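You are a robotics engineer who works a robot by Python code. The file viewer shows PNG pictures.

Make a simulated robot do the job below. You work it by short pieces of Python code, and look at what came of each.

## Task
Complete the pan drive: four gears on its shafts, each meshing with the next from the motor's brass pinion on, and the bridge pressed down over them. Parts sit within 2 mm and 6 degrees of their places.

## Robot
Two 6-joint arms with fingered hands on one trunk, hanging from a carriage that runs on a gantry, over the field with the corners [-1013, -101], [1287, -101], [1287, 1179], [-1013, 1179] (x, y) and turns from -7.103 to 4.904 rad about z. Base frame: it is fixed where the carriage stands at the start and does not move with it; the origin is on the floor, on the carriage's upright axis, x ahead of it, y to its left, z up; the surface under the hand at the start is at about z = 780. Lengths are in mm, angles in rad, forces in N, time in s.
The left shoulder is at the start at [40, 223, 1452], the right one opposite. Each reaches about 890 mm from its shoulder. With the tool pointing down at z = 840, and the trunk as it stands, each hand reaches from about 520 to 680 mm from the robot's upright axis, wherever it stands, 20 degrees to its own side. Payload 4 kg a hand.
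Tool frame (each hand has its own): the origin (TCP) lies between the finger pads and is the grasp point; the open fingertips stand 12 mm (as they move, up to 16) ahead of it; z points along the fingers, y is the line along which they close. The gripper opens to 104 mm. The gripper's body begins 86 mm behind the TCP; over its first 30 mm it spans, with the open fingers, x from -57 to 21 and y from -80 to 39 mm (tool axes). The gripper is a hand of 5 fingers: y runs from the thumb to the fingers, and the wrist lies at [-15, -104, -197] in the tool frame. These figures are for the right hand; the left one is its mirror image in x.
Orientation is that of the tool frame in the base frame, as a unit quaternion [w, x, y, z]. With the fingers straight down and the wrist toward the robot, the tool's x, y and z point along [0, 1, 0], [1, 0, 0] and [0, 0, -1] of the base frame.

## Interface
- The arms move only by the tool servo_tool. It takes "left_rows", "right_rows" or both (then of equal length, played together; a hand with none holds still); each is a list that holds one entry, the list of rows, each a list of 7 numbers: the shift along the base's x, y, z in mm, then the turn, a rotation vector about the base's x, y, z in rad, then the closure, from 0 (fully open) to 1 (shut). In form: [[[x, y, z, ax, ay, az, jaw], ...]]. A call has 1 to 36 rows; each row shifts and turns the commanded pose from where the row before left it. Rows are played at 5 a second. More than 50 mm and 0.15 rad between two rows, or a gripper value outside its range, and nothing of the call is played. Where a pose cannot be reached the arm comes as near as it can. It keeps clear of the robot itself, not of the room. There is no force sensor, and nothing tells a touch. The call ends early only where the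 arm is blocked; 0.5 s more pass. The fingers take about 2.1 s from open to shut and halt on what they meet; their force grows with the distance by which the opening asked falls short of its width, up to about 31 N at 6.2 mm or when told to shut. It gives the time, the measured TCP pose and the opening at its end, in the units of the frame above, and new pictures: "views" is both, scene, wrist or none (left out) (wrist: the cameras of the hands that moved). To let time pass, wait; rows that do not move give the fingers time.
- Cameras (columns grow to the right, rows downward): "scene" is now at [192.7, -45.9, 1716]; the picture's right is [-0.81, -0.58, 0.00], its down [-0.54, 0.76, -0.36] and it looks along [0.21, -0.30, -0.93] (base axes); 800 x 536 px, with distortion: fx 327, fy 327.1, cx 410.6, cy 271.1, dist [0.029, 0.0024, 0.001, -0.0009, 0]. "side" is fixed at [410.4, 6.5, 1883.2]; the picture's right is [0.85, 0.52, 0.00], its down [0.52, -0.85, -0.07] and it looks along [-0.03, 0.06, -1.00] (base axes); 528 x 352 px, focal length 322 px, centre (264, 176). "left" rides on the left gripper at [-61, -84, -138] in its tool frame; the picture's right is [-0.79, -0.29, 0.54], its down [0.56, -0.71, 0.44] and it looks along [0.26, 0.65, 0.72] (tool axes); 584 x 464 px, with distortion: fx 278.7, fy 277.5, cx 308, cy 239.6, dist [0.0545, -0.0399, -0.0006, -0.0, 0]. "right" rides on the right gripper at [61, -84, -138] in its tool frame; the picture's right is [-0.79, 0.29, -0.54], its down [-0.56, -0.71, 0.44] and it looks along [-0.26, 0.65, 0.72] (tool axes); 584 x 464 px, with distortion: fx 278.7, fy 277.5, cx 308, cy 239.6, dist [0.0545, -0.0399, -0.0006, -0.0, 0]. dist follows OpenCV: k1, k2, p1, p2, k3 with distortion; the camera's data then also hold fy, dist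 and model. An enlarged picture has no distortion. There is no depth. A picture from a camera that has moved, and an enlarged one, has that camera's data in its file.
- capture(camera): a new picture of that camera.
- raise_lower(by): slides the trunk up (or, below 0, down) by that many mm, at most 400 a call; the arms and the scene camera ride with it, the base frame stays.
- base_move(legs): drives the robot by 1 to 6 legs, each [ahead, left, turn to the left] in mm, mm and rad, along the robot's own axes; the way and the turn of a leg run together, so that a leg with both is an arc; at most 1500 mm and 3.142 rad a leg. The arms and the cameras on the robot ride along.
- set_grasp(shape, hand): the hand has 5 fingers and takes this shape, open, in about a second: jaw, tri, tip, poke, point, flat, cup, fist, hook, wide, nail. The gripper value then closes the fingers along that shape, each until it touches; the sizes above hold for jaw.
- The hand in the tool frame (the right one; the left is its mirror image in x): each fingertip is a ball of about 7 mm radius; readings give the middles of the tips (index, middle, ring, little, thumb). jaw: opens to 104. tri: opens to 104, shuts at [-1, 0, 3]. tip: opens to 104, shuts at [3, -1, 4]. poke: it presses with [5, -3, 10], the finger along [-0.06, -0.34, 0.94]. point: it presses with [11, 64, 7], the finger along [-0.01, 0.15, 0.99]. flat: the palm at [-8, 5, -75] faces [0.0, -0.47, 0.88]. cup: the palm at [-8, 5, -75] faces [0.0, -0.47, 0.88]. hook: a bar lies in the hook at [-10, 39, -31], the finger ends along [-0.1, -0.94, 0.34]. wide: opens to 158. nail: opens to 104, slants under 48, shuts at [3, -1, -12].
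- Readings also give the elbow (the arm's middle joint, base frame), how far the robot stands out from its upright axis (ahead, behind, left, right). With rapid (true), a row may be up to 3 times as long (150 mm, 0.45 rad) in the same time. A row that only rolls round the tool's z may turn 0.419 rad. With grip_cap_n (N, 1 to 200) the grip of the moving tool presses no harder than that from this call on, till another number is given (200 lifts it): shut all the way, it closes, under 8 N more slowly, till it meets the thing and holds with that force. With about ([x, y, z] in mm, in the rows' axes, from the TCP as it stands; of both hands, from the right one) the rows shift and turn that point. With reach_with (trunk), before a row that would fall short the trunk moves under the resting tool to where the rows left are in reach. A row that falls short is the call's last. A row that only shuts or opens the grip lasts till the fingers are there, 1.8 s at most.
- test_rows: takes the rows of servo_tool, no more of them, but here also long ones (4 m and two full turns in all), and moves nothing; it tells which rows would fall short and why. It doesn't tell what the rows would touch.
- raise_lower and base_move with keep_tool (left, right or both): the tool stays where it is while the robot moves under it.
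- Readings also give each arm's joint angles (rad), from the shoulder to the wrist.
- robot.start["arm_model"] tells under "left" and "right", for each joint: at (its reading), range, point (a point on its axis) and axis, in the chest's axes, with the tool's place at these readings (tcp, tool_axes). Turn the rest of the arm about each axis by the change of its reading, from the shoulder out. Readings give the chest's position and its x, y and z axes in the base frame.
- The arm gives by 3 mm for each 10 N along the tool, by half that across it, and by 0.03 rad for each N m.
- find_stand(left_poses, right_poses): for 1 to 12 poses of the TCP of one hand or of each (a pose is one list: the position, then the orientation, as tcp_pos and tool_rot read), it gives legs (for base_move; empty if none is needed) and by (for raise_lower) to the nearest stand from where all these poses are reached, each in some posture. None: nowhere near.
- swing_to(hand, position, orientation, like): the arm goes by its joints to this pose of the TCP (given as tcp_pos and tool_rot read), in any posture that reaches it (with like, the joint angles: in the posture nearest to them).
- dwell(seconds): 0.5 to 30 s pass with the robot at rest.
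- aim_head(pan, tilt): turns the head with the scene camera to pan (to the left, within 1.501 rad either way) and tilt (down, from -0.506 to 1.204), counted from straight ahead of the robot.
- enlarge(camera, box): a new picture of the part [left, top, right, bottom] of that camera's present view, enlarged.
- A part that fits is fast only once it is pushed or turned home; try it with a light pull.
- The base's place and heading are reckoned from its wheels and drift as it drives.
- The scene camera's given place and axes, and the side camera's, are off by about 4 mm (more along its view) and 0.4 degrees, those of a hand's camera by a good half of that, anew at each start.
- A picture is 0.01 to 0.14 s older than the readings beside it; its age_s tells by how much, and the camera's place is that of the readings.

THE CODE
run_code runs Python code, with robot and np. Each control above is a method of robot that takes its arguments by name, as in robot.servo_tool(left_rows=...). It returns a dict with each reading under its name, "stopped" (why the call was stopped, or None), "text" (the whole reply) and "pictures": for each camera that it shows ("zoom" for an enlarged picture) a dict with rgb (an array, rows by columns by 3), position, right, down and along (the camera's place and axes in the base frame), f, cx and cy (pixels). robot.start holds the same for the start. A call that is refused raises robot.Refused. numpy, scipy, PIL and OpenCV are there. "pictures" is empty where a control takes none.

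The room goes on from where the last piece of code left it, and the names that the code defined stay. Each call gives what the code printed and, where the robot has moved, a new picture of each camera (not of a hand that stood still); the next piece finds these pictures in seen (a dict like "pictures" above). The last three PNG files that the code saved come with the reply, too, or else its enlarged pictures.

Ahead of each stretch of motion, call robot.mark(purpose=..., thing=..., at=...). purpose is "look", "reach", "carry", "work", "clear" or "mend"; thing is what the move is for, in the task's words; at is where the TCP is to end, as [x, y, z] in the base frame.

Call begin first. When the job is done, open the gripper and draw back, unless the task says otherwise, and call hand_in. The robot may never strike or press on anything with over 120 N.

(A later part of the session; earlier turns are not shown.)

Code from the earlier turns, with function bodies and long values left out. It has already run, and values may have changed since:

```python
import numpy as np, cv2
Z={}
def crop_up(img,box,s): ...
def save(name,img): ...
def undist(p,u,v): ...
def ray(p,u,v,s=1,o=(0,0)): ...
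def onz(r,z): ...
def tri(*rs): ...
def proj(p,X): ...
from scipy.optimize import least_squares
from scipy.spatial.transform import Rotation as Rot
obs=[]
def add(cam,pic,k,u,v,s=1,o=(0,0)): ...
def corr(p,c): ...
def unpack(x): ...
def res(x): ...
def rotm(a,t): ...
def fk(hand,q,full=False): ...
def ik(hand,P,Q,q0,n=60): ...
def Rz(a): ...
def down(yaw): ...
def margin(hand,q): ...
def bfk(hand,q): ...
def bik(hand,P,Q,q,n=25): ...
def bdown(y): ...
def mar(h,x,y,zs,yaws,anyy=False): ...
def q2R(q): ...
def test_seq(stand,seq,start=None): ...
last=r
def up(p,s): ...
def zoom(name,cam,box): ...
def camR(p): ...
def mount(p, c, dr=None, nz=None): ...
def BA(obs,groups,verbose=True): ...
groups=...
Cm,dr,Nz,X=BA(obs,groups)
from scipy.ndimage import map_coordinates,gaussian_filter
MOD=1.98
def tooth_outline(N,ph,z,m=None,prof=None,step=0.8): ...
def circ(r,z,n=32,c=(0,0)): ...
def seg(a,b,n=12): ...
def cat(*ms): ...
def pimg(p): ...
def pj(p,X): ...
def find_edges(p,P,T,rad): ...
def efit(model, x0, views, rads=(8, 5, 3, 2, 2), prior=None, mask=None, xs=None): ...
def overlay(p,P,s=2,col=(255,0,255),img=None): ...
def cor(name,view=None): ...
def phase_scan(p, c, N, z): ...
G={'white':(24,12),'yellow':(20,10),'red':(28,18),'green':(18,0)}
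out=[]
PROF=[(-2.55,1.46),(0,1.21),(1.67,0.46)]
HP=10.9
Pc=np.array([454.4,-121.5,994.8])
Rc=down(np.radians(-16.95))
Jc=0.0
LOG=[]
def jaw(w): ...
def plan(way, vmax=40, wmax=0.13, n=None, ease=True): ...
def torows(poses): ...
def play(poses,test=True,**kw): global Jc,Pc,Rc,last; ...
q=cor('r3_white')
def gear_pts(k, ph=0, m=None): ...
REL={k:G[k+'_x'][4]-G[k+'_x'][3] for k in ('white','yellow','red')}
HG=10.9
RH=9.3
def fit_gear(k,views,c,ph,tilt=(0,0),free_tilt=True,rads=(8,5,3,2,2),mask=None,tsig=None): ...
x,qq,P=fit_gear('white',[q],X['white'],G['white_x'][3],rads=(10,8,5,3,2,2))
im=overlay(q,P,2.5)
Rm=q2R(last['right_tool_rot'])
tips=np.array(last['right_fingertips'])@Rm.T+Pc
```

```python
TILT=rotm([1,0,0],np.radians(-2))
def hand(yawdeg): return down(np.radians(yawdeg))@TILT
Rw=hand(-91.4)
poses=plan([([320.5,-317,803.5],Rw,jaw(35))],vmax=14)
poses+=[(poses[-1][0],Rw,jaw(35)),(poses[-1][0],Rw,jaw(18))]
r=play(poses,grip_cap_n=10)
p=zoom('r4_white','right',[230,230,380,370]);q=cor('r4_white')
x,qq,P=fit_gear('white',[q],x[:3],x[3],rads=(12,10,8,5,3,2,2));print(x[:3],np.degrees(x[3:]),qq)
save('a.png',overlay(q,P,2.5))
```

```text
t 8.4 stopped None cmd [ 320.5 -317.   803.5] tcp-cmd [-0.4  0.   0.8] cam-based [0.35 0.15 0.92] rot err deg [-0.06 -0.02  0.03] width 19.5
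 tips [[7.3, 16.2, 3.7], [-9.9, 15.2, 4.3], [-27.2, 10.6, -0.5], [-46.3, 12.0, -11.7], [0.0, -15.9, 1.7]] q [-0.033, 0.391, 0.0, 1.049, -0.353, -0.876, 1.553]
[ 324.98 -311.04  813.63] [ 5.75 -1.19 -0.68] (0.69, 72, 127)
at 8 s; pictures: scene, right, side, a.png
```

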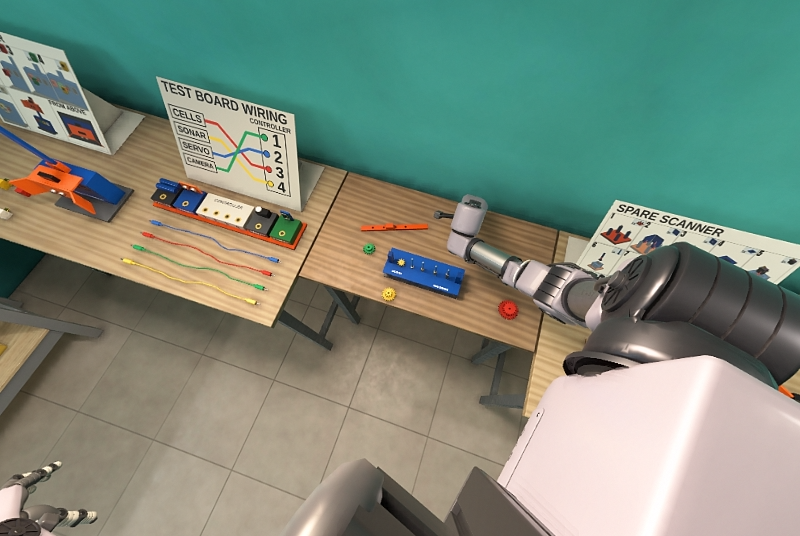

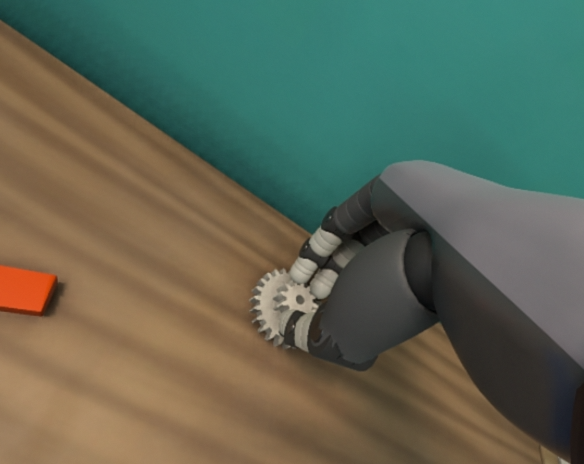

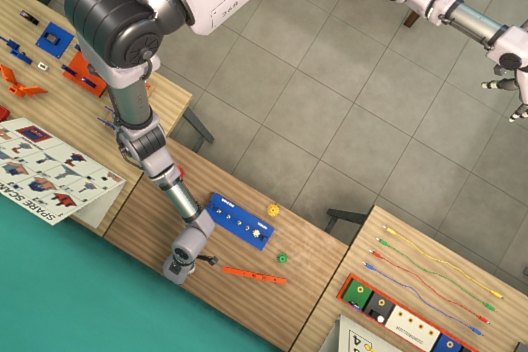

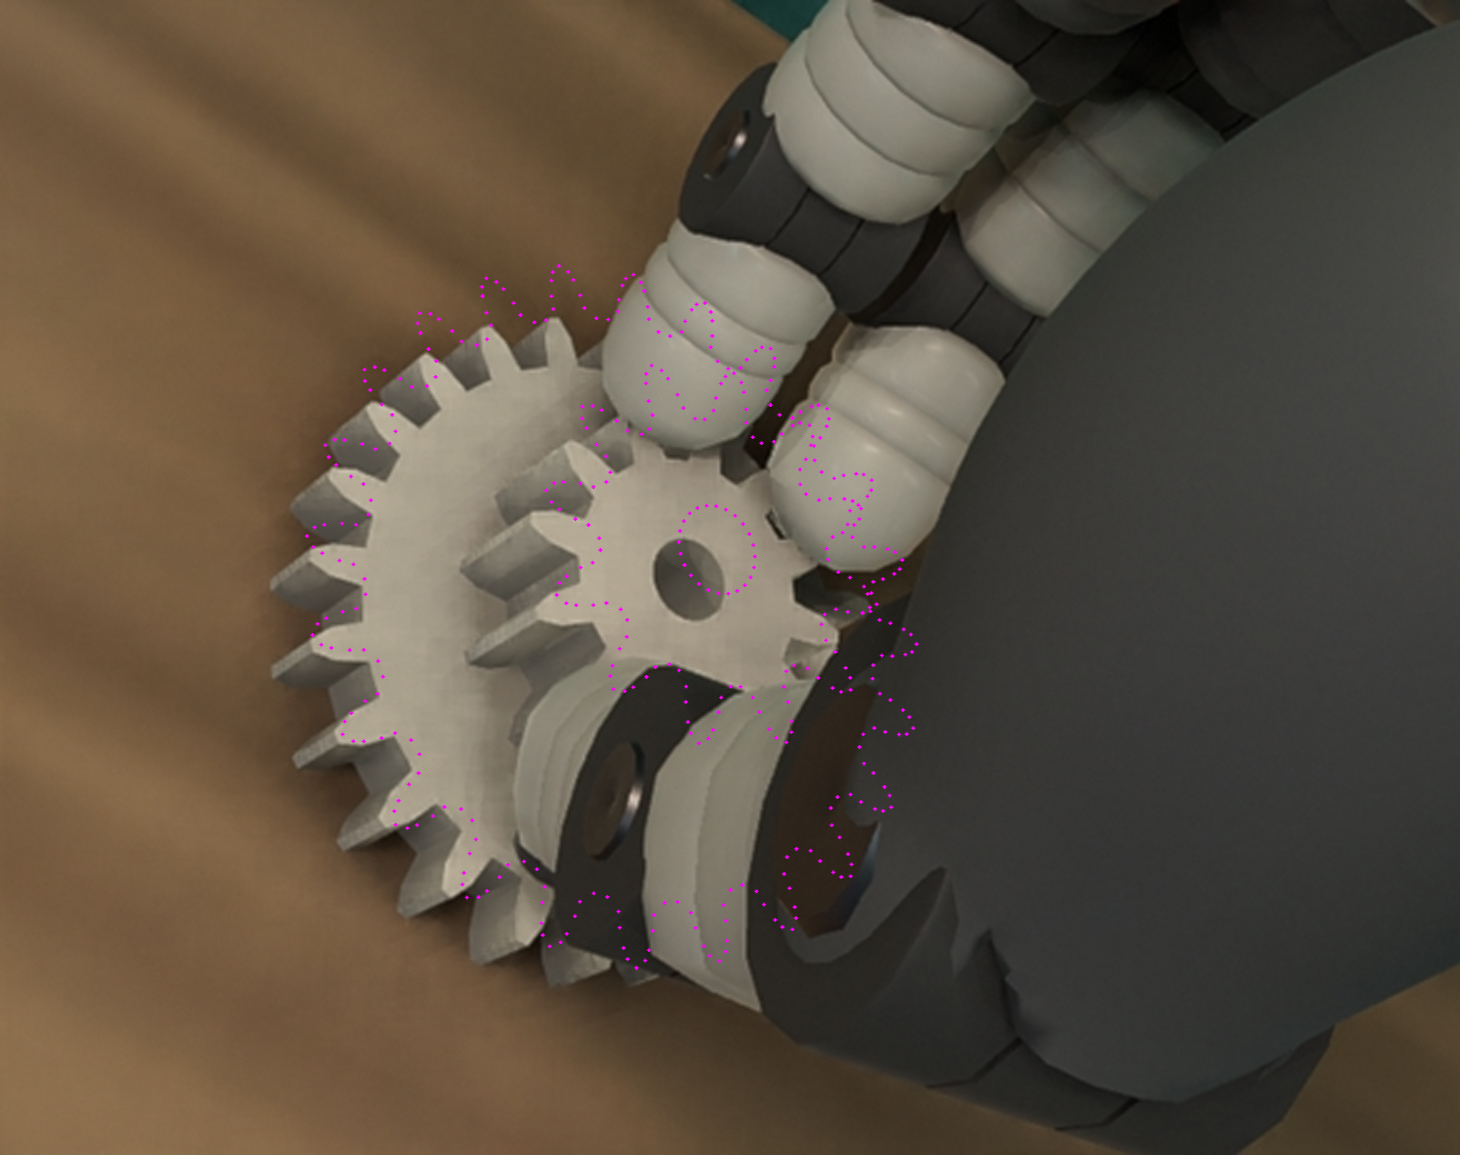

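```python
def polymask(polys,s):
    polys=[(np.array(pl,float)+.5)/s-.5 for pl in polys]
    def m(p,P,i):
        u=pj(p,P);ok=np.ones(len(u),bool)
        for pl in polys:
            c=pl.astype(np.float32).reshape(-1,1,2)
            ok&=np.array([cv2.pointPolygonTest(c,(float(a),float(b)),True)<-3 for a,b in u])
        return ok
    return m
hm=[[(600,370),(640,250),(700,50),(1460,0),(1460,1155),(760,1155),(740,1000),(550,940),(510,780),(540,700),(640,655),(750,685),(820,670),(900,590),(830,570),(770,510),(765,440),(680,452),(620,425)]]
mk=polymask(hm,2.5)
c0=onz(ray(q,689,579,2.5),802.8);print(c0)
for ph in np.radians([-4,0,4,8,12]):
    x,qq,P=fit_gear('white',[q],c0,ph,rads=(6,4,3,2,2),mask=mk);print(x[:3],np.degrees(x[3:]),qq)
```

```text
[ 321.5  -314.65  802.8 ]
[ 322.71 -312.75  805.73] [-3.2  -0.47 -3.37] (0.65, 81, 121)
[ 320.86 -315.37  801.58] [ 2.8   0.16 -0.  ] (0.1, 217, 223)
[ 320.86 -315.37  801.58] [ 2.8   0.16 -0.  ] (0.1, 217, 223)
[ 321.55 -314.35  803.38] [ 4.28  6.51 -1.11] (0.7, 101, 165)
[ 322.19 -313.4   804.66] [10.3   1.43 -0.82] (0.6, 83, 124)
at 8 s; pictures: none, as the robot has not moved
```

```python
CAMT=np.array([61,-84,-138.])
def tool_of(p):
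    # tool pose implied by the raw camera reading
    R=camR(p)@RCT.T; return p['position']-R@CAMT,R
RCT=Rot.from_matrix(np.mean([l[3].T@l[5] for l in LOG]+[q2R(robot.start['right_tool_rot']).T@camR(robot.start['pictures']['right'])],0)).as_matrix()
def gearR(x): return Rot.from_rotvec([x[4],x[5],0]).as_matrix()@Rz(x[3])
def inhand(name,x):
    P,R=tool_of(Z[name]);return R.T@(x[:3]-P),R.T@gearR(x)
def guess(name,gh):
    P,R=tool_of(Z[name]);Rg=R@gh[1];zax=Rg[:,2];t=np.cross([0,0,1],zax);Rr=Rot.from_rotvec(t).as_matrix().T@Rg
    return P+R@gh[0],np.arctan2(Rr[1,0],Rr[0,0]),t[:2]
x,qq,P=fit_gear('white',[q],c0,0.05,rads=(6,4,3,2,2),mask=mk)
gh=inhand('r4_white',x);print(gh[0],gh[1][:,2])
robot.mark(purpose='carry',thing='white gear to the first shaft',at=[421.5,-102.4,848])
r=play(plan([(Pc+[0,0,35],Rc,Jc)],vmax=12))
p=zoom('r5_white','right',[230,230,380,370]);q=cor('r5_white')
x,qq,P=fit_gear('white',[q],*guess('r5_white',gh),rads=(6,4,3,2,2),mask=mk);print(x[:3],np.degrees(x[3:]),qq)
gh=inhand('r5_white',x);print(gh[0],gh[1][:,2])
im=overlay(q,P,2.5)
def drawtips(name,im,s):
    q=cor(name);Pt,Rt=tool_of(Z[name])
    for t in np.array(last['right_fingertips'])@Rt.T+Pt:
        u=(pj(q,t)[0]+.5)*s;d=(t-q['position'])@q['along'];cv2.circle(im,(int(u[0]),int(u[1])),int(7/d*q['f']*s),(255,255,0),1,cv2.LINE_AA)
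    return im
save('a.png',drawtips('r5_white',im,2.5))
```

```text
[-0.01 -1.34  2.67] [-0.    0.04 -1.  ]
t 9.9 stopped None cmd [ 320.5 -317.   838.5] tcp-cmd [ 0.6  0.  -1.5] cam-based [-0.75 -1.05  0.12] rot err deg [0.17 0.09 0.02] width 18.8
 tips [[7.3, 16.2, 3.7], [-9.8, 15.7, 4.3], [-27.2, 16.6, 0.2], [-46.7, 17.6, -11.4], [-0.3, -17.0, 2.5]] q [-0.094, 0.431, 0.0, 1.229, -0.281, -0.997, 1.511]
[ 319.91 -315.85  836.98] [-0.   -6.58  8.59] (0.55, 35, 47)
[ 0.16 -1.99  1.42] [ 0.15 -0.09 -0.99]
at 10 s; pictures: scene, right, side, a.png
```

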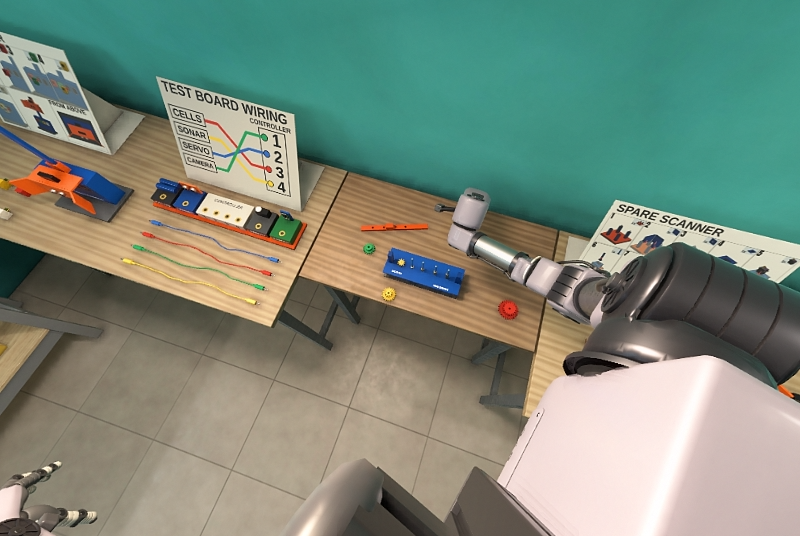

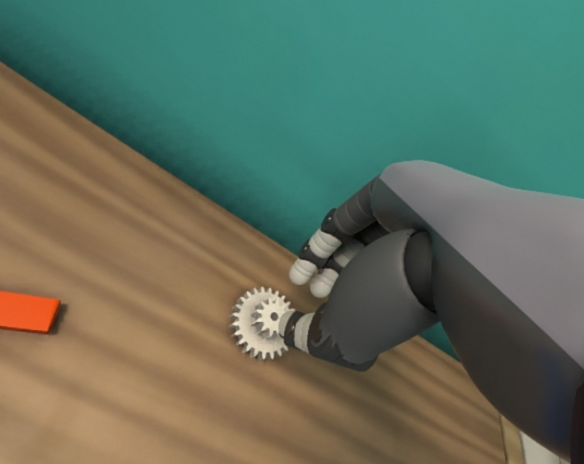

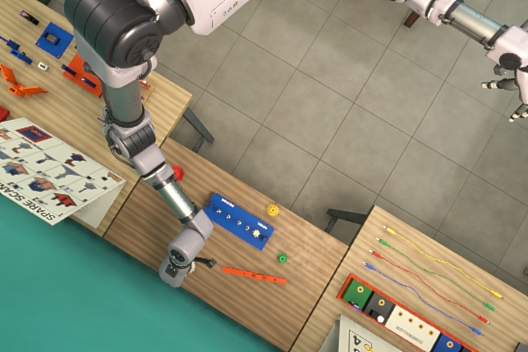

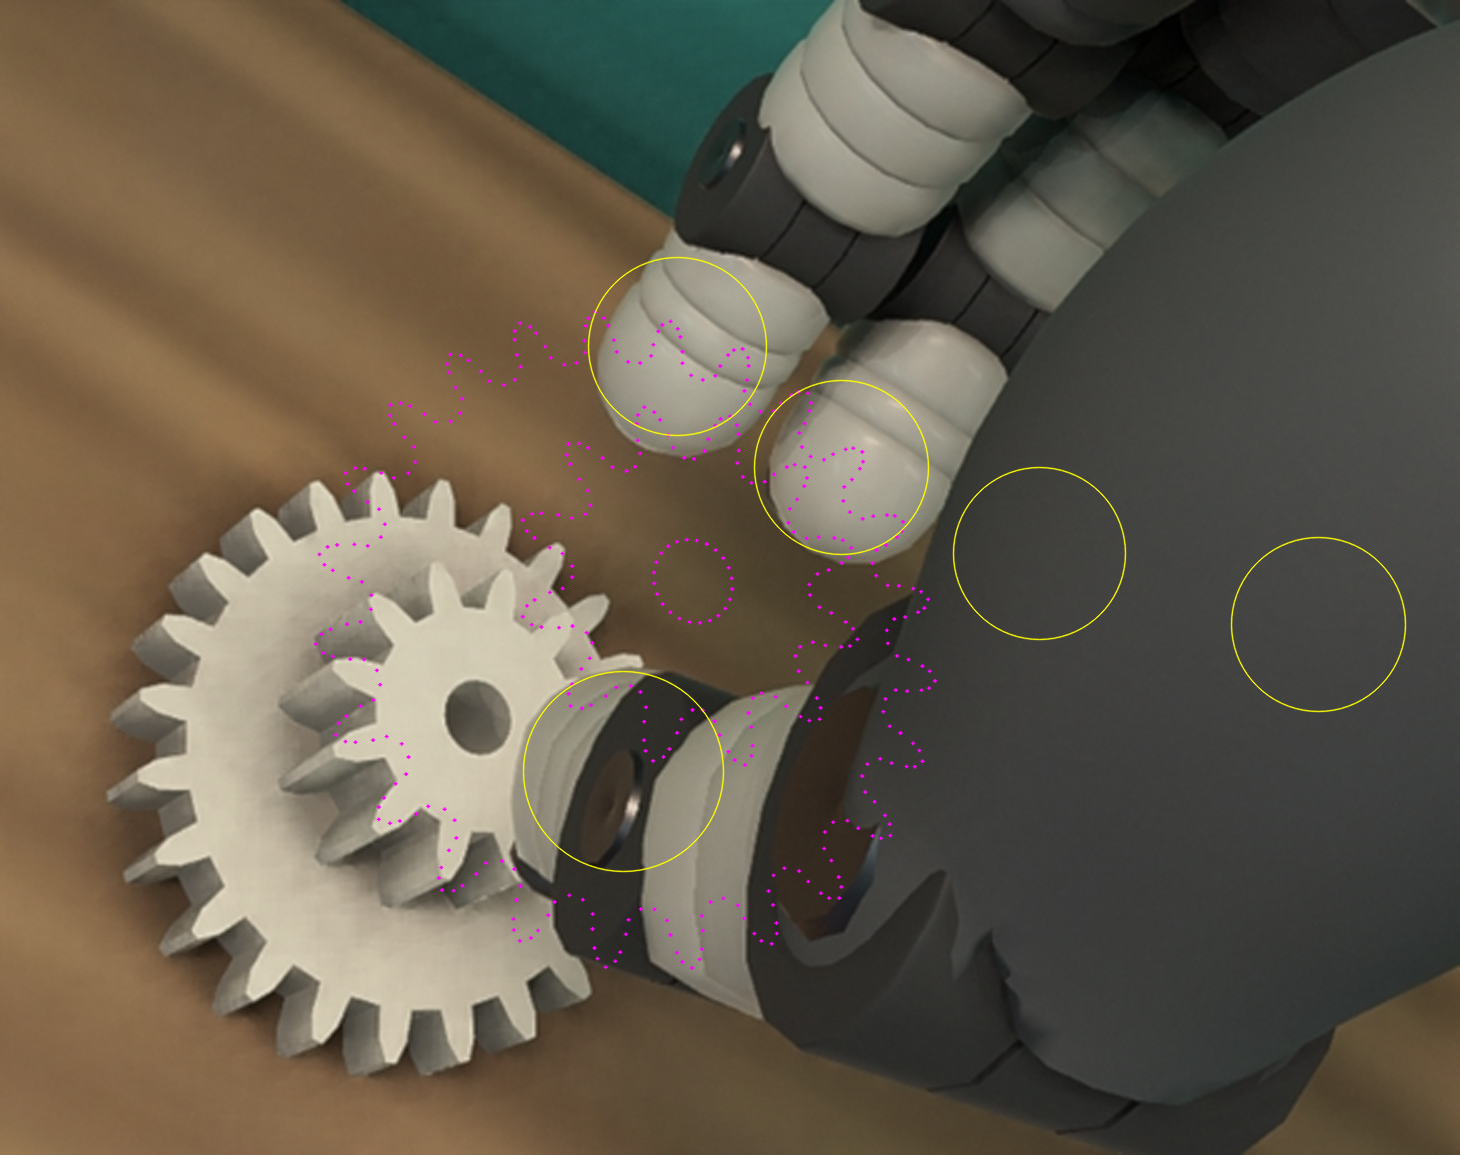

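```python
hm5=[[(590,370),(640,250),(700,50),(1460,0),(1460,1155),(760,1155),(740,1000),(550,940),(505,850),(510,760),(540,700),(640,660),(750,685),(820,670),(900,590),(830,570),(770,510),(765,440),(680,460),(620,430)]]
mk5=polymask(hm5,2.5)
x5,qq,P=fit_gear('white',[q],onz(ray(q,478,717,2.5),802),np.radians(2.8),rads=(6,4,3,2,2),mask=mk5);print(x5[:3],np.degrees(x5[3:]),qq)
# refit the bundle with the design spacings (module 2) and the close view
q3=cor('r3_white');x3,qq,_=fit_gear('white',[q3],X['white'],G['white_x'][3],rads=(10,8,5,3,2,2))
u=proj(q3,x3[:3])[0];obs.append(('right3','r3_white','white',u[0],u[1]))
import inspect
def BA(obs,groups,extra=None,verbose=True):
    names=sorted(set(o[2] for o in obs));views=sorted(set(o[0] for o in obs))
    kind=lambda v:'scene' if v.startswith('scene') else 'side' if v.startswith('side') else 'right'
    X0={k:tri(*[ray(Z[o[1]],o[3],o[4]) for o in obs if o[2]==k])[0] for k in names}
    nv=len(views)
    def un(x): return dict(zip(['scene','side','right'],x[:18].reshape(3,6))),x[18:21],dict(zip(views,x[21:21+6*nv].reshape(nv,6))),dict(zip(names,x[21+6*nv:].reshape(-1,3)))
    pics={}
    for o in obs: pics.setdefault((o[0],o[1]),[]).append(o)
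    def res(x):
        Cm,dr,Nz,X=un(x);r=[];Q={}
        for (v,pic),oo in pics.items():
            Q[pic]=q=mount(Z[pic],Cm[kind(v)],dr if v in('scene','side','right') else None,Nz[v])
            r.append(((proj(q,[X[o[2]] for o in oo])-[o[3:5] for o in oo])/0.5).ravel())
        for c in Cm:
            s=0.6 if c=='right' else 1
            r+=[Cm[c][:3]/(np.array([3,3,7])*s),Cm[c][3:]/(0.005*s)]
        r.append(dr/[5,5,.005])
        for v in views: r+=[Nz[v][:3]/0.7,Nz[v][3:]/0.0015]
        for grp in groups:
            zz=np.array([X[k][2] for k in grp if k in X]);r.append((zz-zz.mean())/0.15)
        if extra: r.append(np.array(extra(X,Q)))
        return np.concatenate(r)
    x0=np.concatenate([np.zeros(21+6*nv)]+[X0[k] for k in names])
    xs=np.r_[np.tile([1,1,1,.001,.001,.001],3),1,1,.001,np.tile([1,1,1,.001,.001,.001],nv),np.ones(3*len(names))]
    sol=least_squares(res,x0,x_scale=xs,loss='soft_l1',f_scale=2);Cm,dr,Nz,X=un(sol.x)
    if verbose:
        print('cost',round(sol.cost,1),'drift',dr[:2],np.degrees(dr[2]),'white',X['white'],'t1',X['t1'])
        for c in Cm: print('  ',c,Cm[c][:3],np.degrees(Cm[c][3:]))
        print('  ',{v:Nz[v][:3].round(1).tolist() for v in views})
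    return Cm,dr,Nz,X
d3=np.linalg.norm(x3[:3]-q3['position'])
def mkextra(m,ztop=None):
    def e(X,Q):
        s=m/1.98;r=[(np.linalg.norm((X['pin']-X['t4'])[:2])-138.57*s)/0.1,(np.linalg.norm(X['white']-Q['r3_white']['position'])-d3*s)/0.3]
        if ztop: r.append((X['white'][2]-ztop)/0.3)
        return r
    return e
RES={}
for m,zt in((1.98,None),(2.0,None),(2.0,797),(2.02,None)):
    print(m,zt);RES[m,zt]=BA(obs,groups,mkextra(m,zt))
```

```text
[ 319.18 -315.44  802.27] [ 1.92  0.06 -0.04] (0.07, 328, 329)
1.98 None
cost 55.7 drift [1.73 2.28] 0.06278030462372383 white [ 319.29 -317.88  803.04] t1 [ 421.62 -100.62  887.24]
   scene [-1.58  2.55 -4.01] [-0.04 -0.02  0.08]
   side [0.78 0.79 2.63] [-0.02  0.14  0.06]
   right [ 0.66  0.41 -0.65] [ 0.1  -0.04 -0.02]
   {'right': [-0.1, 0.1, -0.6], 'right2': [-0.0, -0.2, 0.4], 'right3': [0.0, -0.0, 0.2], 'scene': [0.1, -0.0, -0.0], 'scene2': [-0.0, 0.2, 0.0], 'side': [0.1, -0.0, -0.0]}
2.0 None
cost 57.3 drift [1.47 0.51] 0.036451187665110255 white [ 319.31 -319.55  799.32] t1 [ 422.6  -100.63  884.15]
   scene [-1.68  3.09 -8.74] [-0.07 -0.07  0.11]
   side [ 2.1  -0.66 -3.08] [0.02 0.2  0.06]
   right [-0.19  0.3   0.55] [ 0.11 -0.05  0.03]
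   {'right': [-0.2, 0.0, -0.5], 'right2': [-0.1, -0.1, 0.7], 'right3': [0.1, -0.2, -0.2], 'scene': [0.1, -0.1, -0.2], 'scene2': [-0.1, 0.3, 0.2], 'side': [0.1, 0.1, 0.0]}
2.0 797
cost 57.7 drift [1.37 0.39] 0.03510556401266022 white [ 319.33 -319.74  797.04] t1 [ 422.7  -100.76  881.93]
   scene [-1.88  3.48 -6.88] [-0.09 -0.07  0.11]
   side [ 2.38 -0.29 -1.19] [0.03 0.2  0.07]
   right [-1.2   1.08  2.25] [ 0.1  -0.07  0.03]
   {'right': [-0.2, 0.0, -0.5], 'right2': [-0.2, -0.2, 0.6], 'right3': [0.2, -0.2, -0.3], 'scene': [0.1, -0.1, -0.2], 'scene2': [-0.1, 0.3, 0.2], 'side': [0.1, 0.1, 0.0]}
2.02 None
cost 62.8 drift [ 1.2  -1.28] 0.011699174141198658 white [ 319.33 -321.21  795.79] t1 [ 423.59 -100.61  881.27]
   scene [ -1.8    3.56 -13.72] [-0.1  -0.12  0.13]
   side [ 3.48 -2.17 -9.06] [0.05 0.26 0.06]
   right [-0.95  0.1   1.58] [ 0.13 -0.07  0.07]
   {'right': [-0.2, -0.0, -0.3], 'right2': [-0.2, -0.1, 1.0], 'right3': [0.2, -0.3, -0.7], 'scene': [0.2, -0.2, -0.3], 'scene2': [-0.1, 0.4, 0.4], 'side': [0.1, 0.2, 0.1]}
at 10 s; pictures: none, as the robot has not moved
```

```python
Cm,dr,Nz,X=RES[2.0,797]
MOD=2.0;PROF=[(-2.57,1.47),(0,1.22),(1.69,0.465)];HP=11.0
def gear_pts(k,ph=0,m=None):
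    N1,N2=G[k]
    if N2: return cat(tooth_outline(N1,ph,-HP,m),tooth_outline(N2,ph+REL[k],0,m),circ(3.14,0,24))
    return cat(tooth_outline(N1,ph,-HG,m),circ(RH,0,48),circ(4.05,0,24))
print({k:X[k].round(1).tolist() for k in X})
q=cor('r5_white')
x5,qq,P=fit_gear('white',[q],onz(ray(q,478,717,2.5),797),np.radians(2),rads=(6,4,3,2,2),mask=mk5);print(x5[:3],np.degrees(x5[3:]),qq, 'rel to tool',x5[:3]-tool_of(Z['r5_white'])[0])
c=x5[:3]-tool_of(Z['r5_white'])[0]+Pc; c=(c+x5[:3])/2
Rw=hand(-92.5);tgt=c-Rw@[-0.5,0.4,0];tgt[2]=797.7;print(tgt)
robot.mark(purpose='mend',thing='white gear: grip it again, deeper',at=tgt.tolist())
r=play(plan([([tgt[0],tgt[1],818],Rw,jaw(36)),(tgt,Rw,jaw(36))],vmax=12))
p=zoom('r6_white','right',[230,230,380,370]);q=cor('r6_white')
save('a.png',drawtips('r6_white',overlay(q,gear_pts('white')[0]@gearR(x5).T+x5[:3],2.5),2.5))
```

```text
{'A': [501.3, -142.8, 819.8], 'B': [501.3, -59.2, 819.8], 'C': [271.5, -59.6, 819.8], 'D': [271.8, -142.8, 819.8], 'c1': [422.8, -101.0, 822.4], 'c2': [390.6, -100.7, 832.4], 'c3': [352.8, -100.5, 842.2], 'c4': [316.9, -100.6, 850.7], 'ea': [629.3, -198.5, 785.4], 'eb': [623.8, -183.8, 785.4], 'ec': [427.2, -273.2, 785.4], 'ed': [421.5, -258.5, 785.4], 'green': [575.8, -131.4, 796.0], 'h1': [491.9, -241.0, 785.4], 'h2': [521.9, -229.8, 785.4], 'h3': [557.7, -216.7, 785.4], 'h4': [591.4, -204.2, 785.4], 'p1a': [494.3, -108.8, 871.0], 'p1b': [494.3, -93.4, 871.1], 'p1c': [482.9, -93.5, 871.1], 'p1d': [483.1, -108.9, 871.0], 'p2a': [278.9, -109.1, 871.1], 'p2b': [279.1, -93.9, 871.0], 'p2c': [290.4, -93.8, 871.0], 'p2d': [290.1, -108.9, 871.0], 'pin': [456.7, -100.9, 833.6], 'red': [117.5, -76.8, 797.1], 't1': [422.7, -100.8, 881.9], 't2': [390.8, -100.9, 881.9], 't3': [352.9, -100.8, 881.9], 't4': [316.8, -100.9, 881.9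], 'white': [319.3, -319.7, 797.0], 'yellow': [466.0, -9.9, 797.0]}
[ 319.13 -317.22  797.26] [ 1.88  0.08 -0.09] (0.08, 328, 329) rel to tool [ -0.56   0.56 -41.21]
[ 320.05 -316.45  797.7 ]
t 11.6 stopped None cmd [ 320.05 -316.45  797.7 ] tcp-cmd [ 0.15 -0.85 -1.1 ] cam-based [-1.67 -1.07  1.12] rot err deg [0.17 0.18 0.09] width 35.6
 tips [[7.9, 24.7, 4.2], [-10.0, 23.5, 3.5], [-28.6, 25.1, 0.4], [-47.2, 24.6, -12.3], [-0.4, -26.2, 2.8]] q [-0.016, 0.382, 0.0, 1.009, -0.368, -0.867, 1.578]
at 12 s; pictures: scene, right, side, a.png
```

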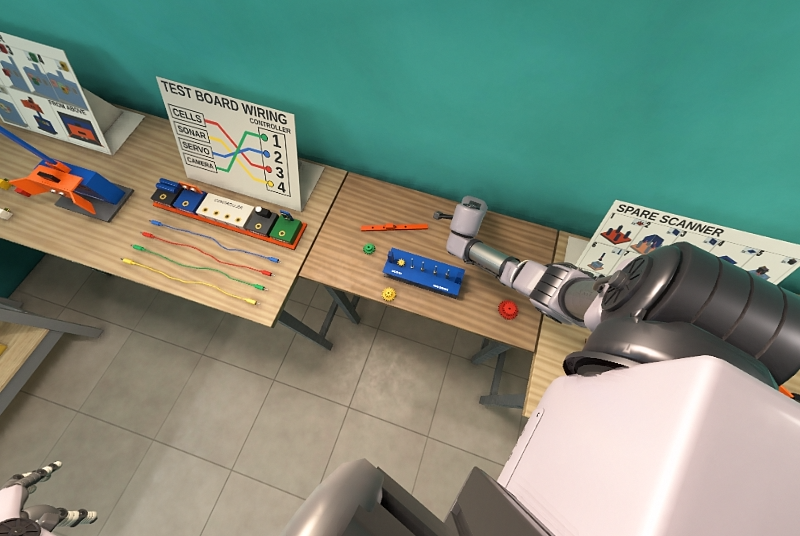

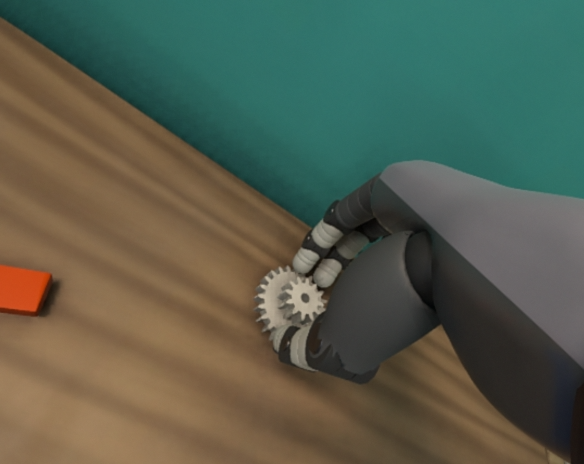

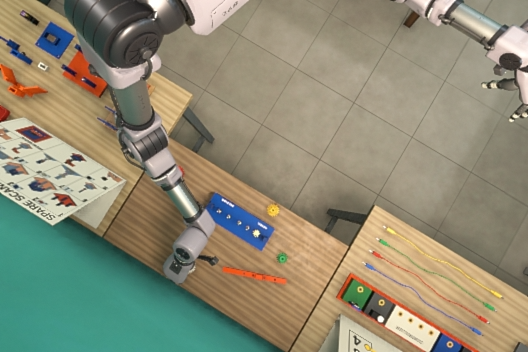

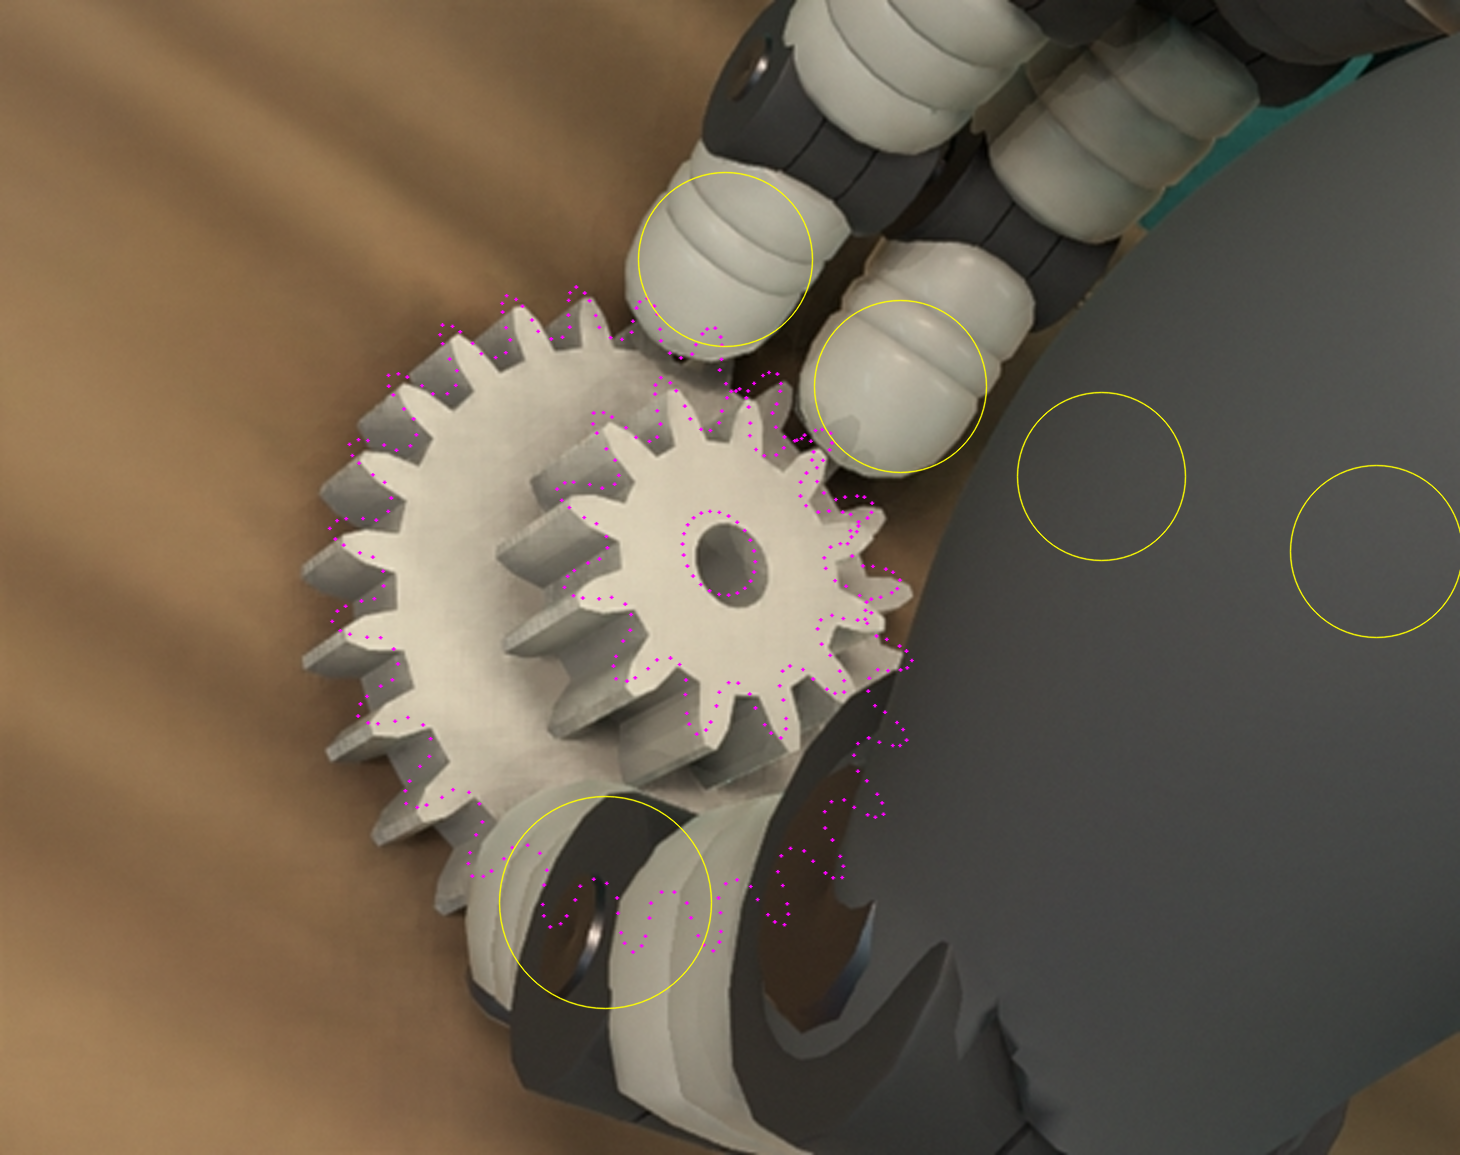

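```python
hm6=[[(625,290),(660,180),(700,50),(1460,0),(1460,1155),(510,1155),(465,980),(470,870),(530,800),(620,780),(700,810),(780,790),(810,730),(900,665),(960,480),(860,480),(800,420),(790,340),(700,365),(650,345)]]
x6,qq,P=fit_gear('white',[q],onz(ray(q,731,565,2.5),797.2),x5[3],rads=(6,4,3,2,2),mask=polymask(hm6,2.5));print(x6[:3],np.degrees(x6[3:]),qq,inhand('r6_white',x6)[0])
r=play([(Pc+[0,0,0.5],Rc,jaw(29)),(Pc+[0,0,0.5],Rc,jaw(16))],grip_cap_n=10)
p=zoom('r7_white','right',[230,230,380,370]);q=cor('r7_white')
hm7=[[(600,370),(640,250),(700,50),(1460,0),(1460,1155),(760,1155),(740,1050),(520,1000),(490,800),(540,720),(640,690),(750,715),(820,690),(900,590),(830,550),(770,490),(765,420),(680,430),(620,405)]]
mk7=polymask(hm7,2.5)
def fit_multi(k,name,gh,mask,dph=(0,),dxy=(0,),rads=(6,4,3,2,2)):
    q=cor(name);c,ph,t=guess(name,gh);best=None
    for d in dph:
        for a in dxy:
            for b in dxy:
                x,qq,P=fit_gear(k,[q],c+[a,b,0],ph+np.radians(d),t,rads=rads,mask=mask)
                if best is None or qq[1]>best[1][1]: best=(x,qq,P)
                if qq[0]<0.2 and qq[1]>0.8*qq[2]: return best
    return best
x7,qq,P=fit_multi('white','r7_white',inhand('r6_white',x6),mk7,dph=(0,-4,4),dxy=(0,-1,1));gh=inhand('r7_white',x7)
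print(x7[:3],np.degrees(x7[3:]),qq,gh[0],gh[1][:,2])
save('a.png',drawtips('r7_white',overlay(q,P,2.5),2.5))
```

```text
[ 317.98 -316.7   797.52] [ 1.89  0.09 -0.07] (0.09, 286, 290) [-0.17 -0.5   1.16]
t 12.8 stopped None cmd [ 320.05 -316.45  798.2 ] tcp-cmd [ 0.05 -0.85 -1.5 ] cam-based [-1.77 -1.07  0.72] rot err deg [0.17 0.18 0.09] width 30.5
 tips [[7.9, 24.7, 4.2], [-9.9, 22.6, 3.0], [-26.7, 17.1, 0.0], [-47.2, 18.4, -12.2], [-1.0, -22.4, 2.8]] q [-0.016, 0.382, 0.0, 1.011, -0.368, -0.867, 1.576]
[ 317.25 -318.72  797.61] [ 3.75  0.24 -0.09] (0.09, 176, 177) [-0.76  1.61  1.2 ] [-0.    0.04 -1.  ]
at 13 s; pictures: scene, right, side, a.png
```

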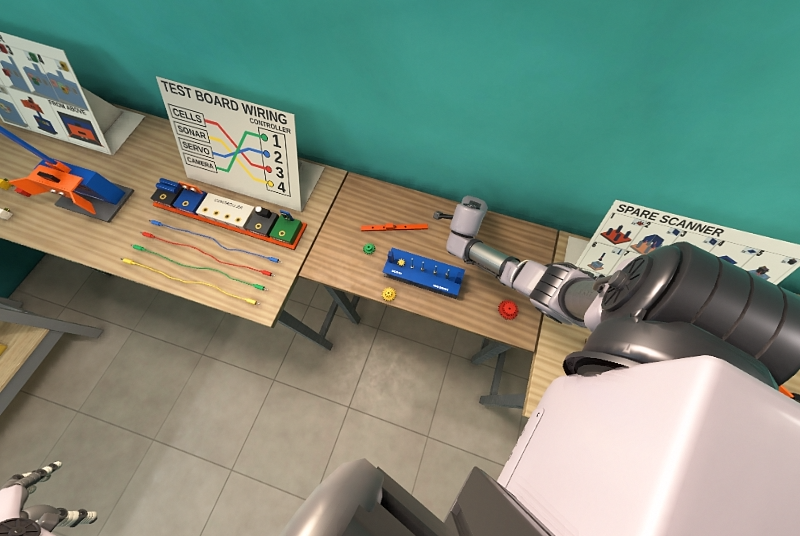

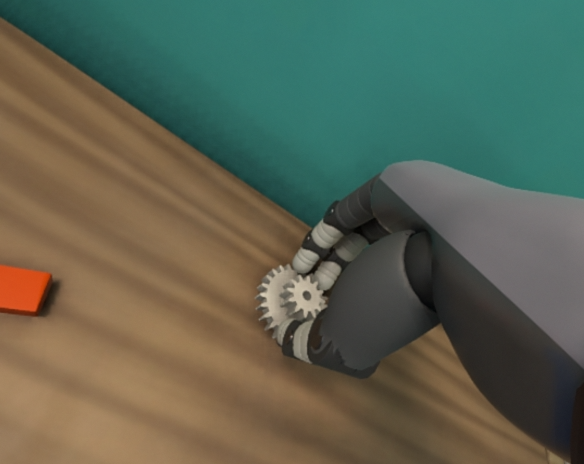

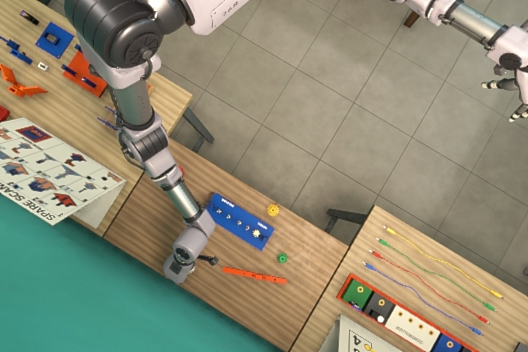

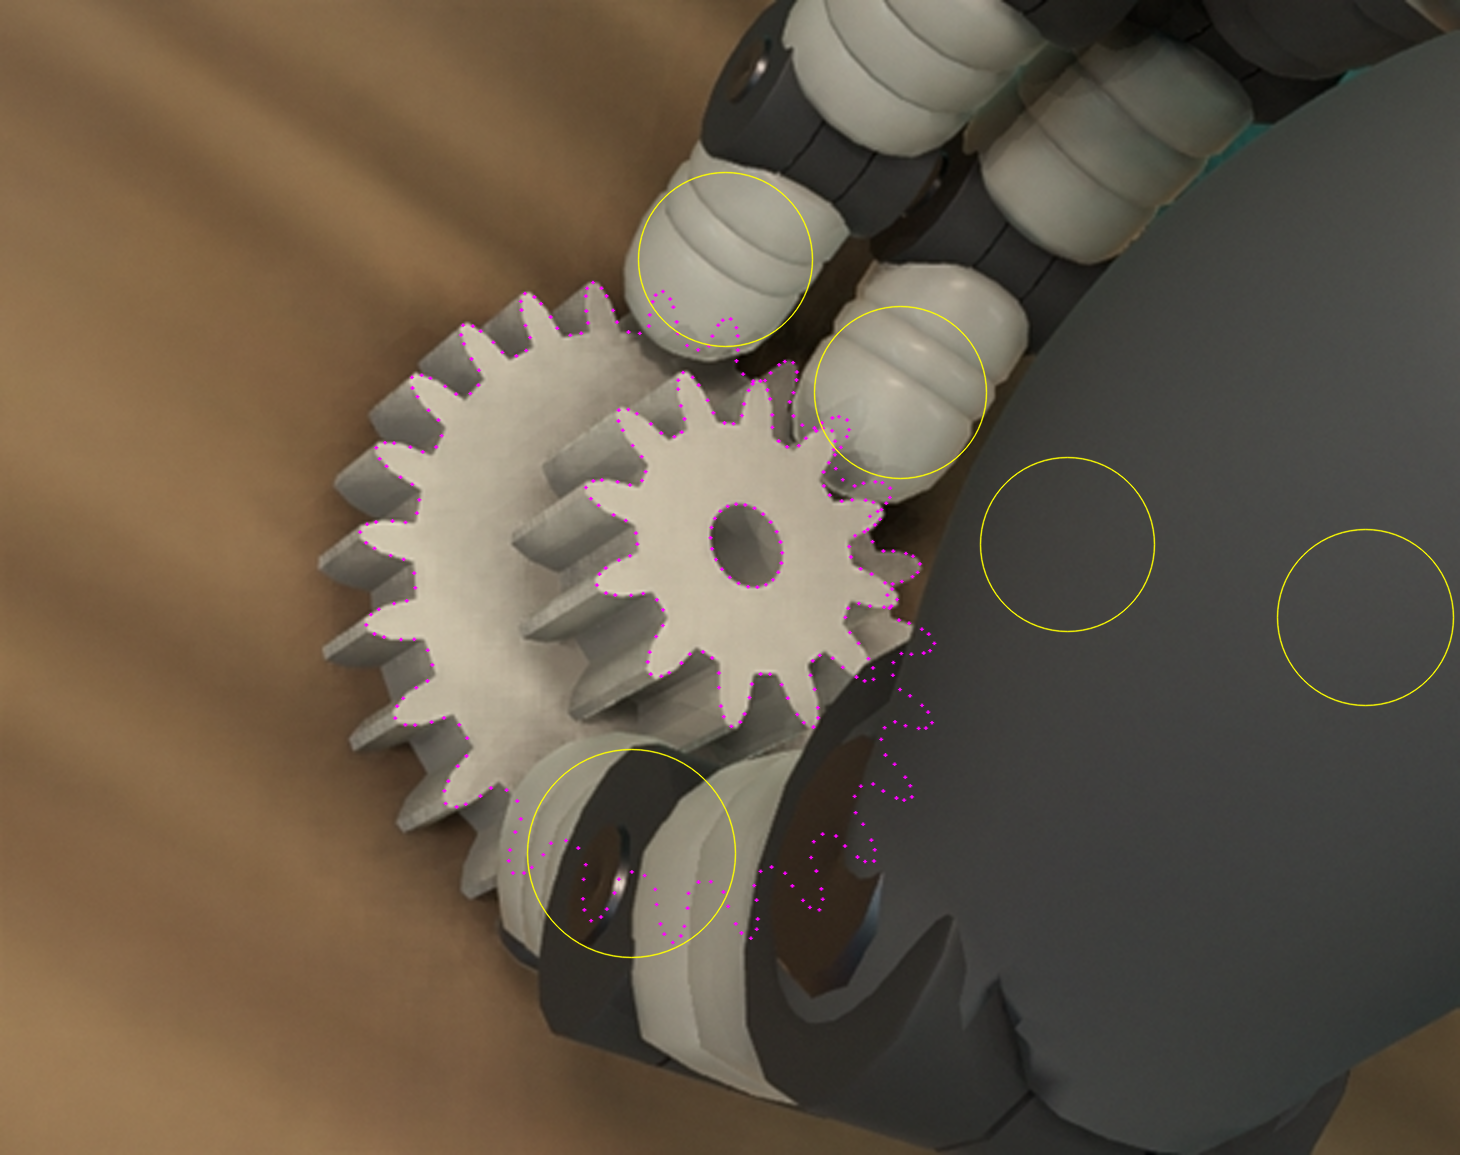

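```python
r=play([(Pc+[0,0,1.8],Rc,jaw(16)),(Pc+[0,0,1.8],Rc,jaw(16)),(Pc+[0,0,1.8],Rc,jaw(16))],grip_cap_n=10)
p=zoom('r8_white','right',[230,230,380,370]);q=cor('r8_white')
gh0=(gh[0]+[0,0,1.8],gh[1])
x8,qq,P=fit_multi('white','r8_white',gh0,mk7,dph=(0,-4,4),dxy=(0,-1,1));gh=inhand('r8_white',x8)
print(x8[:3],np.degrees(x8[3:]),qq,gh[0],gh[1][:,2])
save('a.png',drawtips('r8_white',overlay(q,P,2.5),2.5))
```

```text
t 13.5 stopped None cmd [ 320.05 -316.45  800.  ] tcp-cmd [ 0.15 -0.55 -0.2 ] cam-based [-0.57 -0.77  0.02] rot err deg [0.17 0.07 0.09] width 31.0
 tips [[7.9, 24.7, 4.2], [-9.9, 22.6, 3.0], [-26.7, 17.1, 0.0], [-47.2, 18.4, -12.2], [-1.0, -22.4, 2.8]] q [-0.019, 0.384, 0.0, 1.021, -0.361, -0.876, 1.573]
[ 318.35 -318.24  798.82] [ 3.86  0.28 -0.08] (0.11, 177, 179) [-0.84  1.32  1.16] [-0.    0.04 -1.  ]
at 14 s; pictures: scene, side, a.png
```

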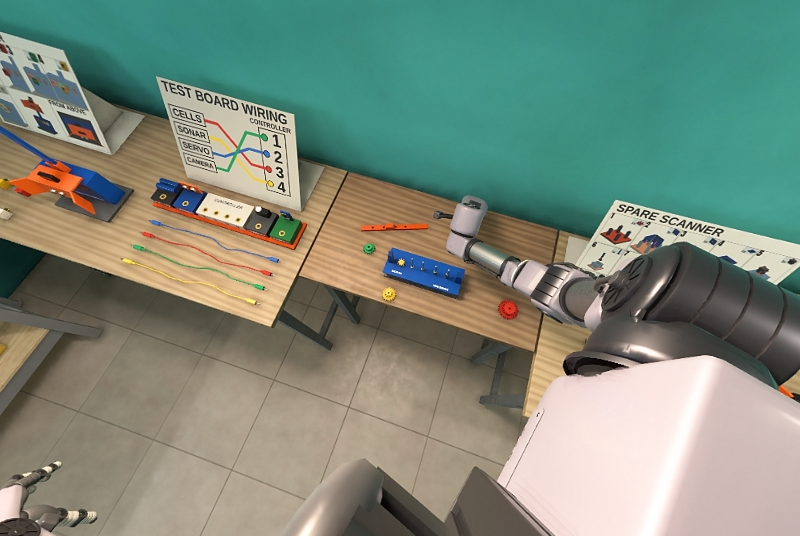

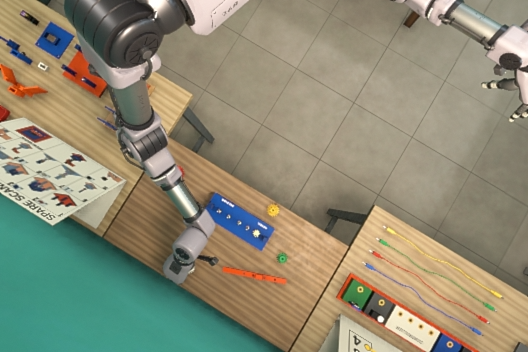

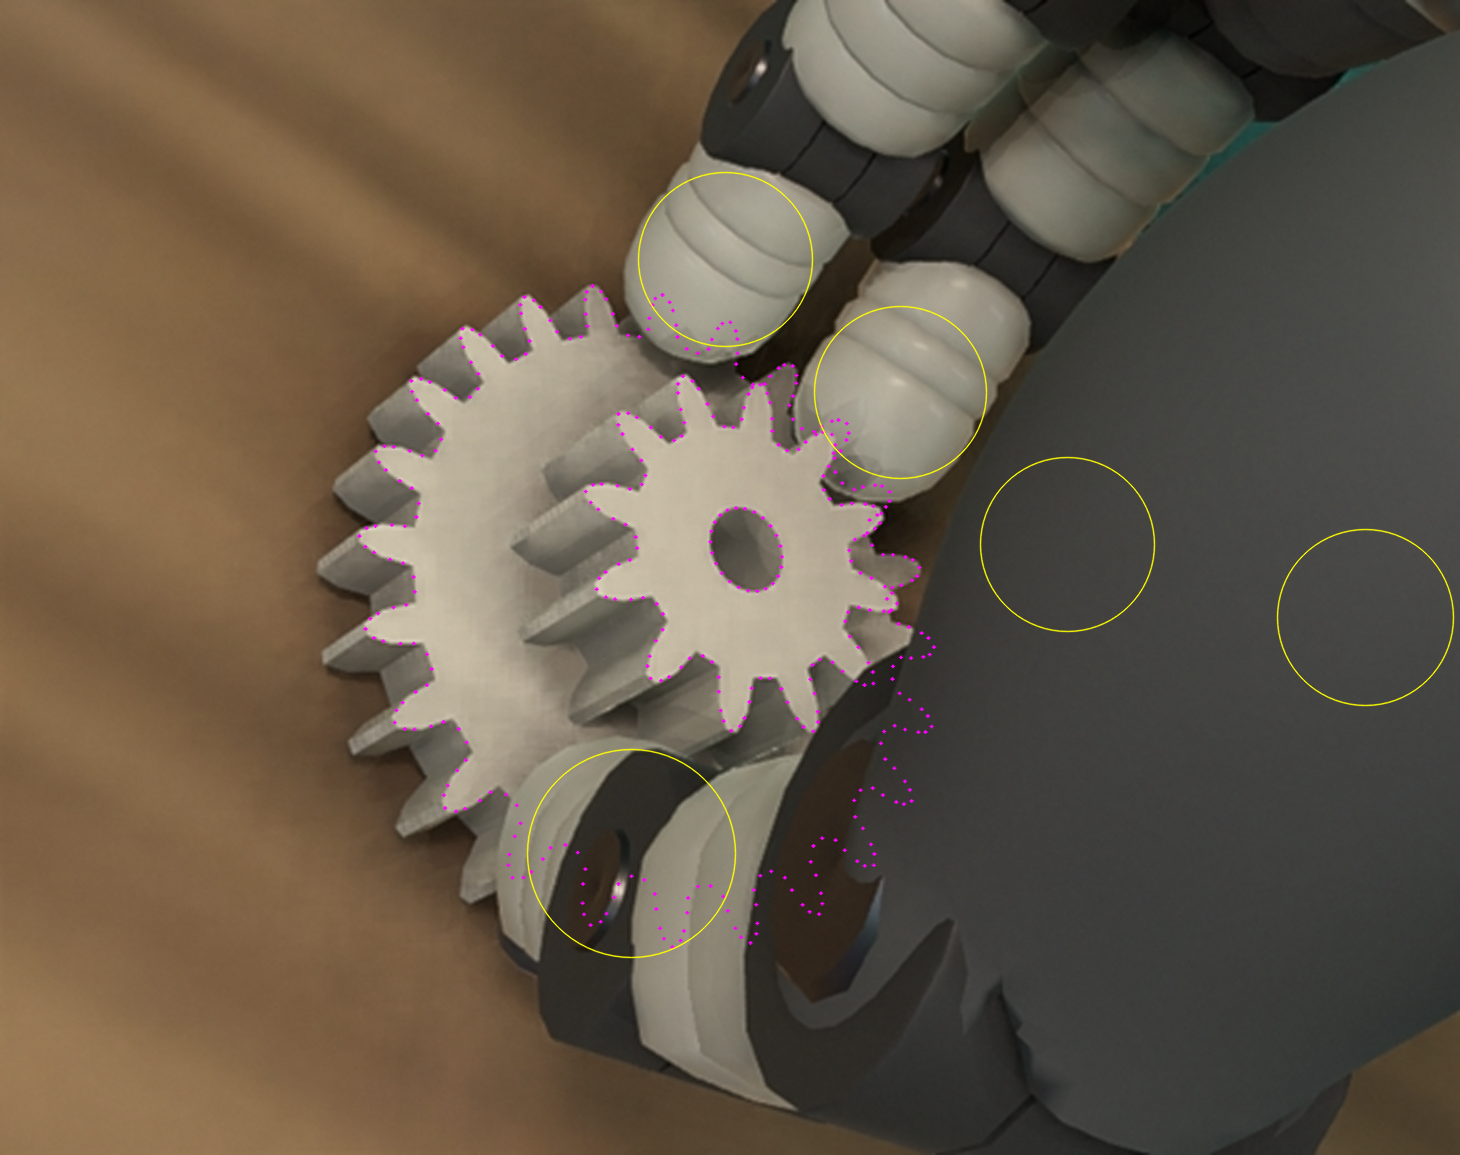

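```python
def shift(a,b,box):
    x0,y0,x1,y1=box
    A=cv2.cvtColor(Z[a]['rgb'],cv2.COLOR_RGB2GRAY).astype(np.float32);B=cv2.cvtColor(Z[b]['rgb'],cv2.COLOR_RGB2GRAY).astype(np.float32)
    A=cv2.GaussianBlur(A,(0,0),1.5);B=cv2.GaussianBlur(B,(0,0),1.5)
    m=np.zeros(A.shape,np.uint8);m[y0:y1,x0:x1]=1
    W=np.eye(2,3,dtype=np.float32)
    cc,W=cv2.findTransformECC(A[y0:y1,x0:x1],B[y0:y1,x0:x1],W,cv2.MOTION_TRANSLATION,(3,200,1e-6),None,1)
    return cc,W[:,2]
print(Z['r8_white']['f'])
for a,b in (('r6_white','r7_white'),('r7_white','r8_white'),('r4_white','r6_white'),('r4_white','r8_white')):
    print(a,b,shift(a,b,(0,0,200,110)),shift(a,b,(0,330,130,460)))
p=zoom('r8_close','right',[280,245,350,300]);save('a.png',up(p,2))
p=zoom('s8_hand','scene',[430,190,510,260]);save('b.png',up(p,1.5))
```

```text
923.2
r6_white r7_white (0.9622356280732006, array([0.28, 0.36], dtype=float32)) (0.9272420280733134, array([-1.31,  2.83], dtype=float32))
r7_white r8_white (0.987880073617201, array([-4.81,  2.86], dtype=float32)) (0.9973944565632749, array([-5.77,  0.87], dtype=float32))
Traceback (most recent call last):
  File "code25", line 12, in <module>
    print(a,b,shift(a,b,(0,0,200,110)),shift(a,b,(0,330,130,460)))
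              ~~~~~^^^^^^^^^^^^^^^^^^^
  File "code25", line 8, in shift
    cc,W=cv2.findTransformECC(A[y0:y1,x0:x1],B[y0:y1,x0:x1],W,cv2.MOTION_TRANSLATION,(3,200,1e-6),None,1)
         ~~~~~~~~~~~~~~~~~~~~^^^^^^^^^^^^^^^^^^^^^^^^^^^^^^^^^^^^^^^^^^^^^^^^^^^^^^^^^^^^^^^^^^^^^^^^^^^^
cv2.error: OpenCV(4.12.0) /io/opencv/modules/video/src/ecc.cpp:574: error: (-7:Iterations do not converge) NaN encountered. in function 'findTransformECC'
at 14 s; pictures: none, as the robot has not moved
```

```python
import os
print(sorted(os.listdir('.'))[-30:])
p=zoom('r8_close','right',[282,248,352,302]);save('a.png',up(p,2))
p=zoom('r8_close2','right',[250,295,320,350]);save('b.png',up(p,2))
p=zoom('s8_hand','scene',[430,190,510,260]);save('c.png',up(p,1.5))
```

```text
['.link', '.mark', '.new', '.shown', 'a.png', 'b.png', 'c.png', 'g.png', 'now.json', 'pics', 'printed.txt']
at 14 s; pictures: a.png, b.png, c.png
```

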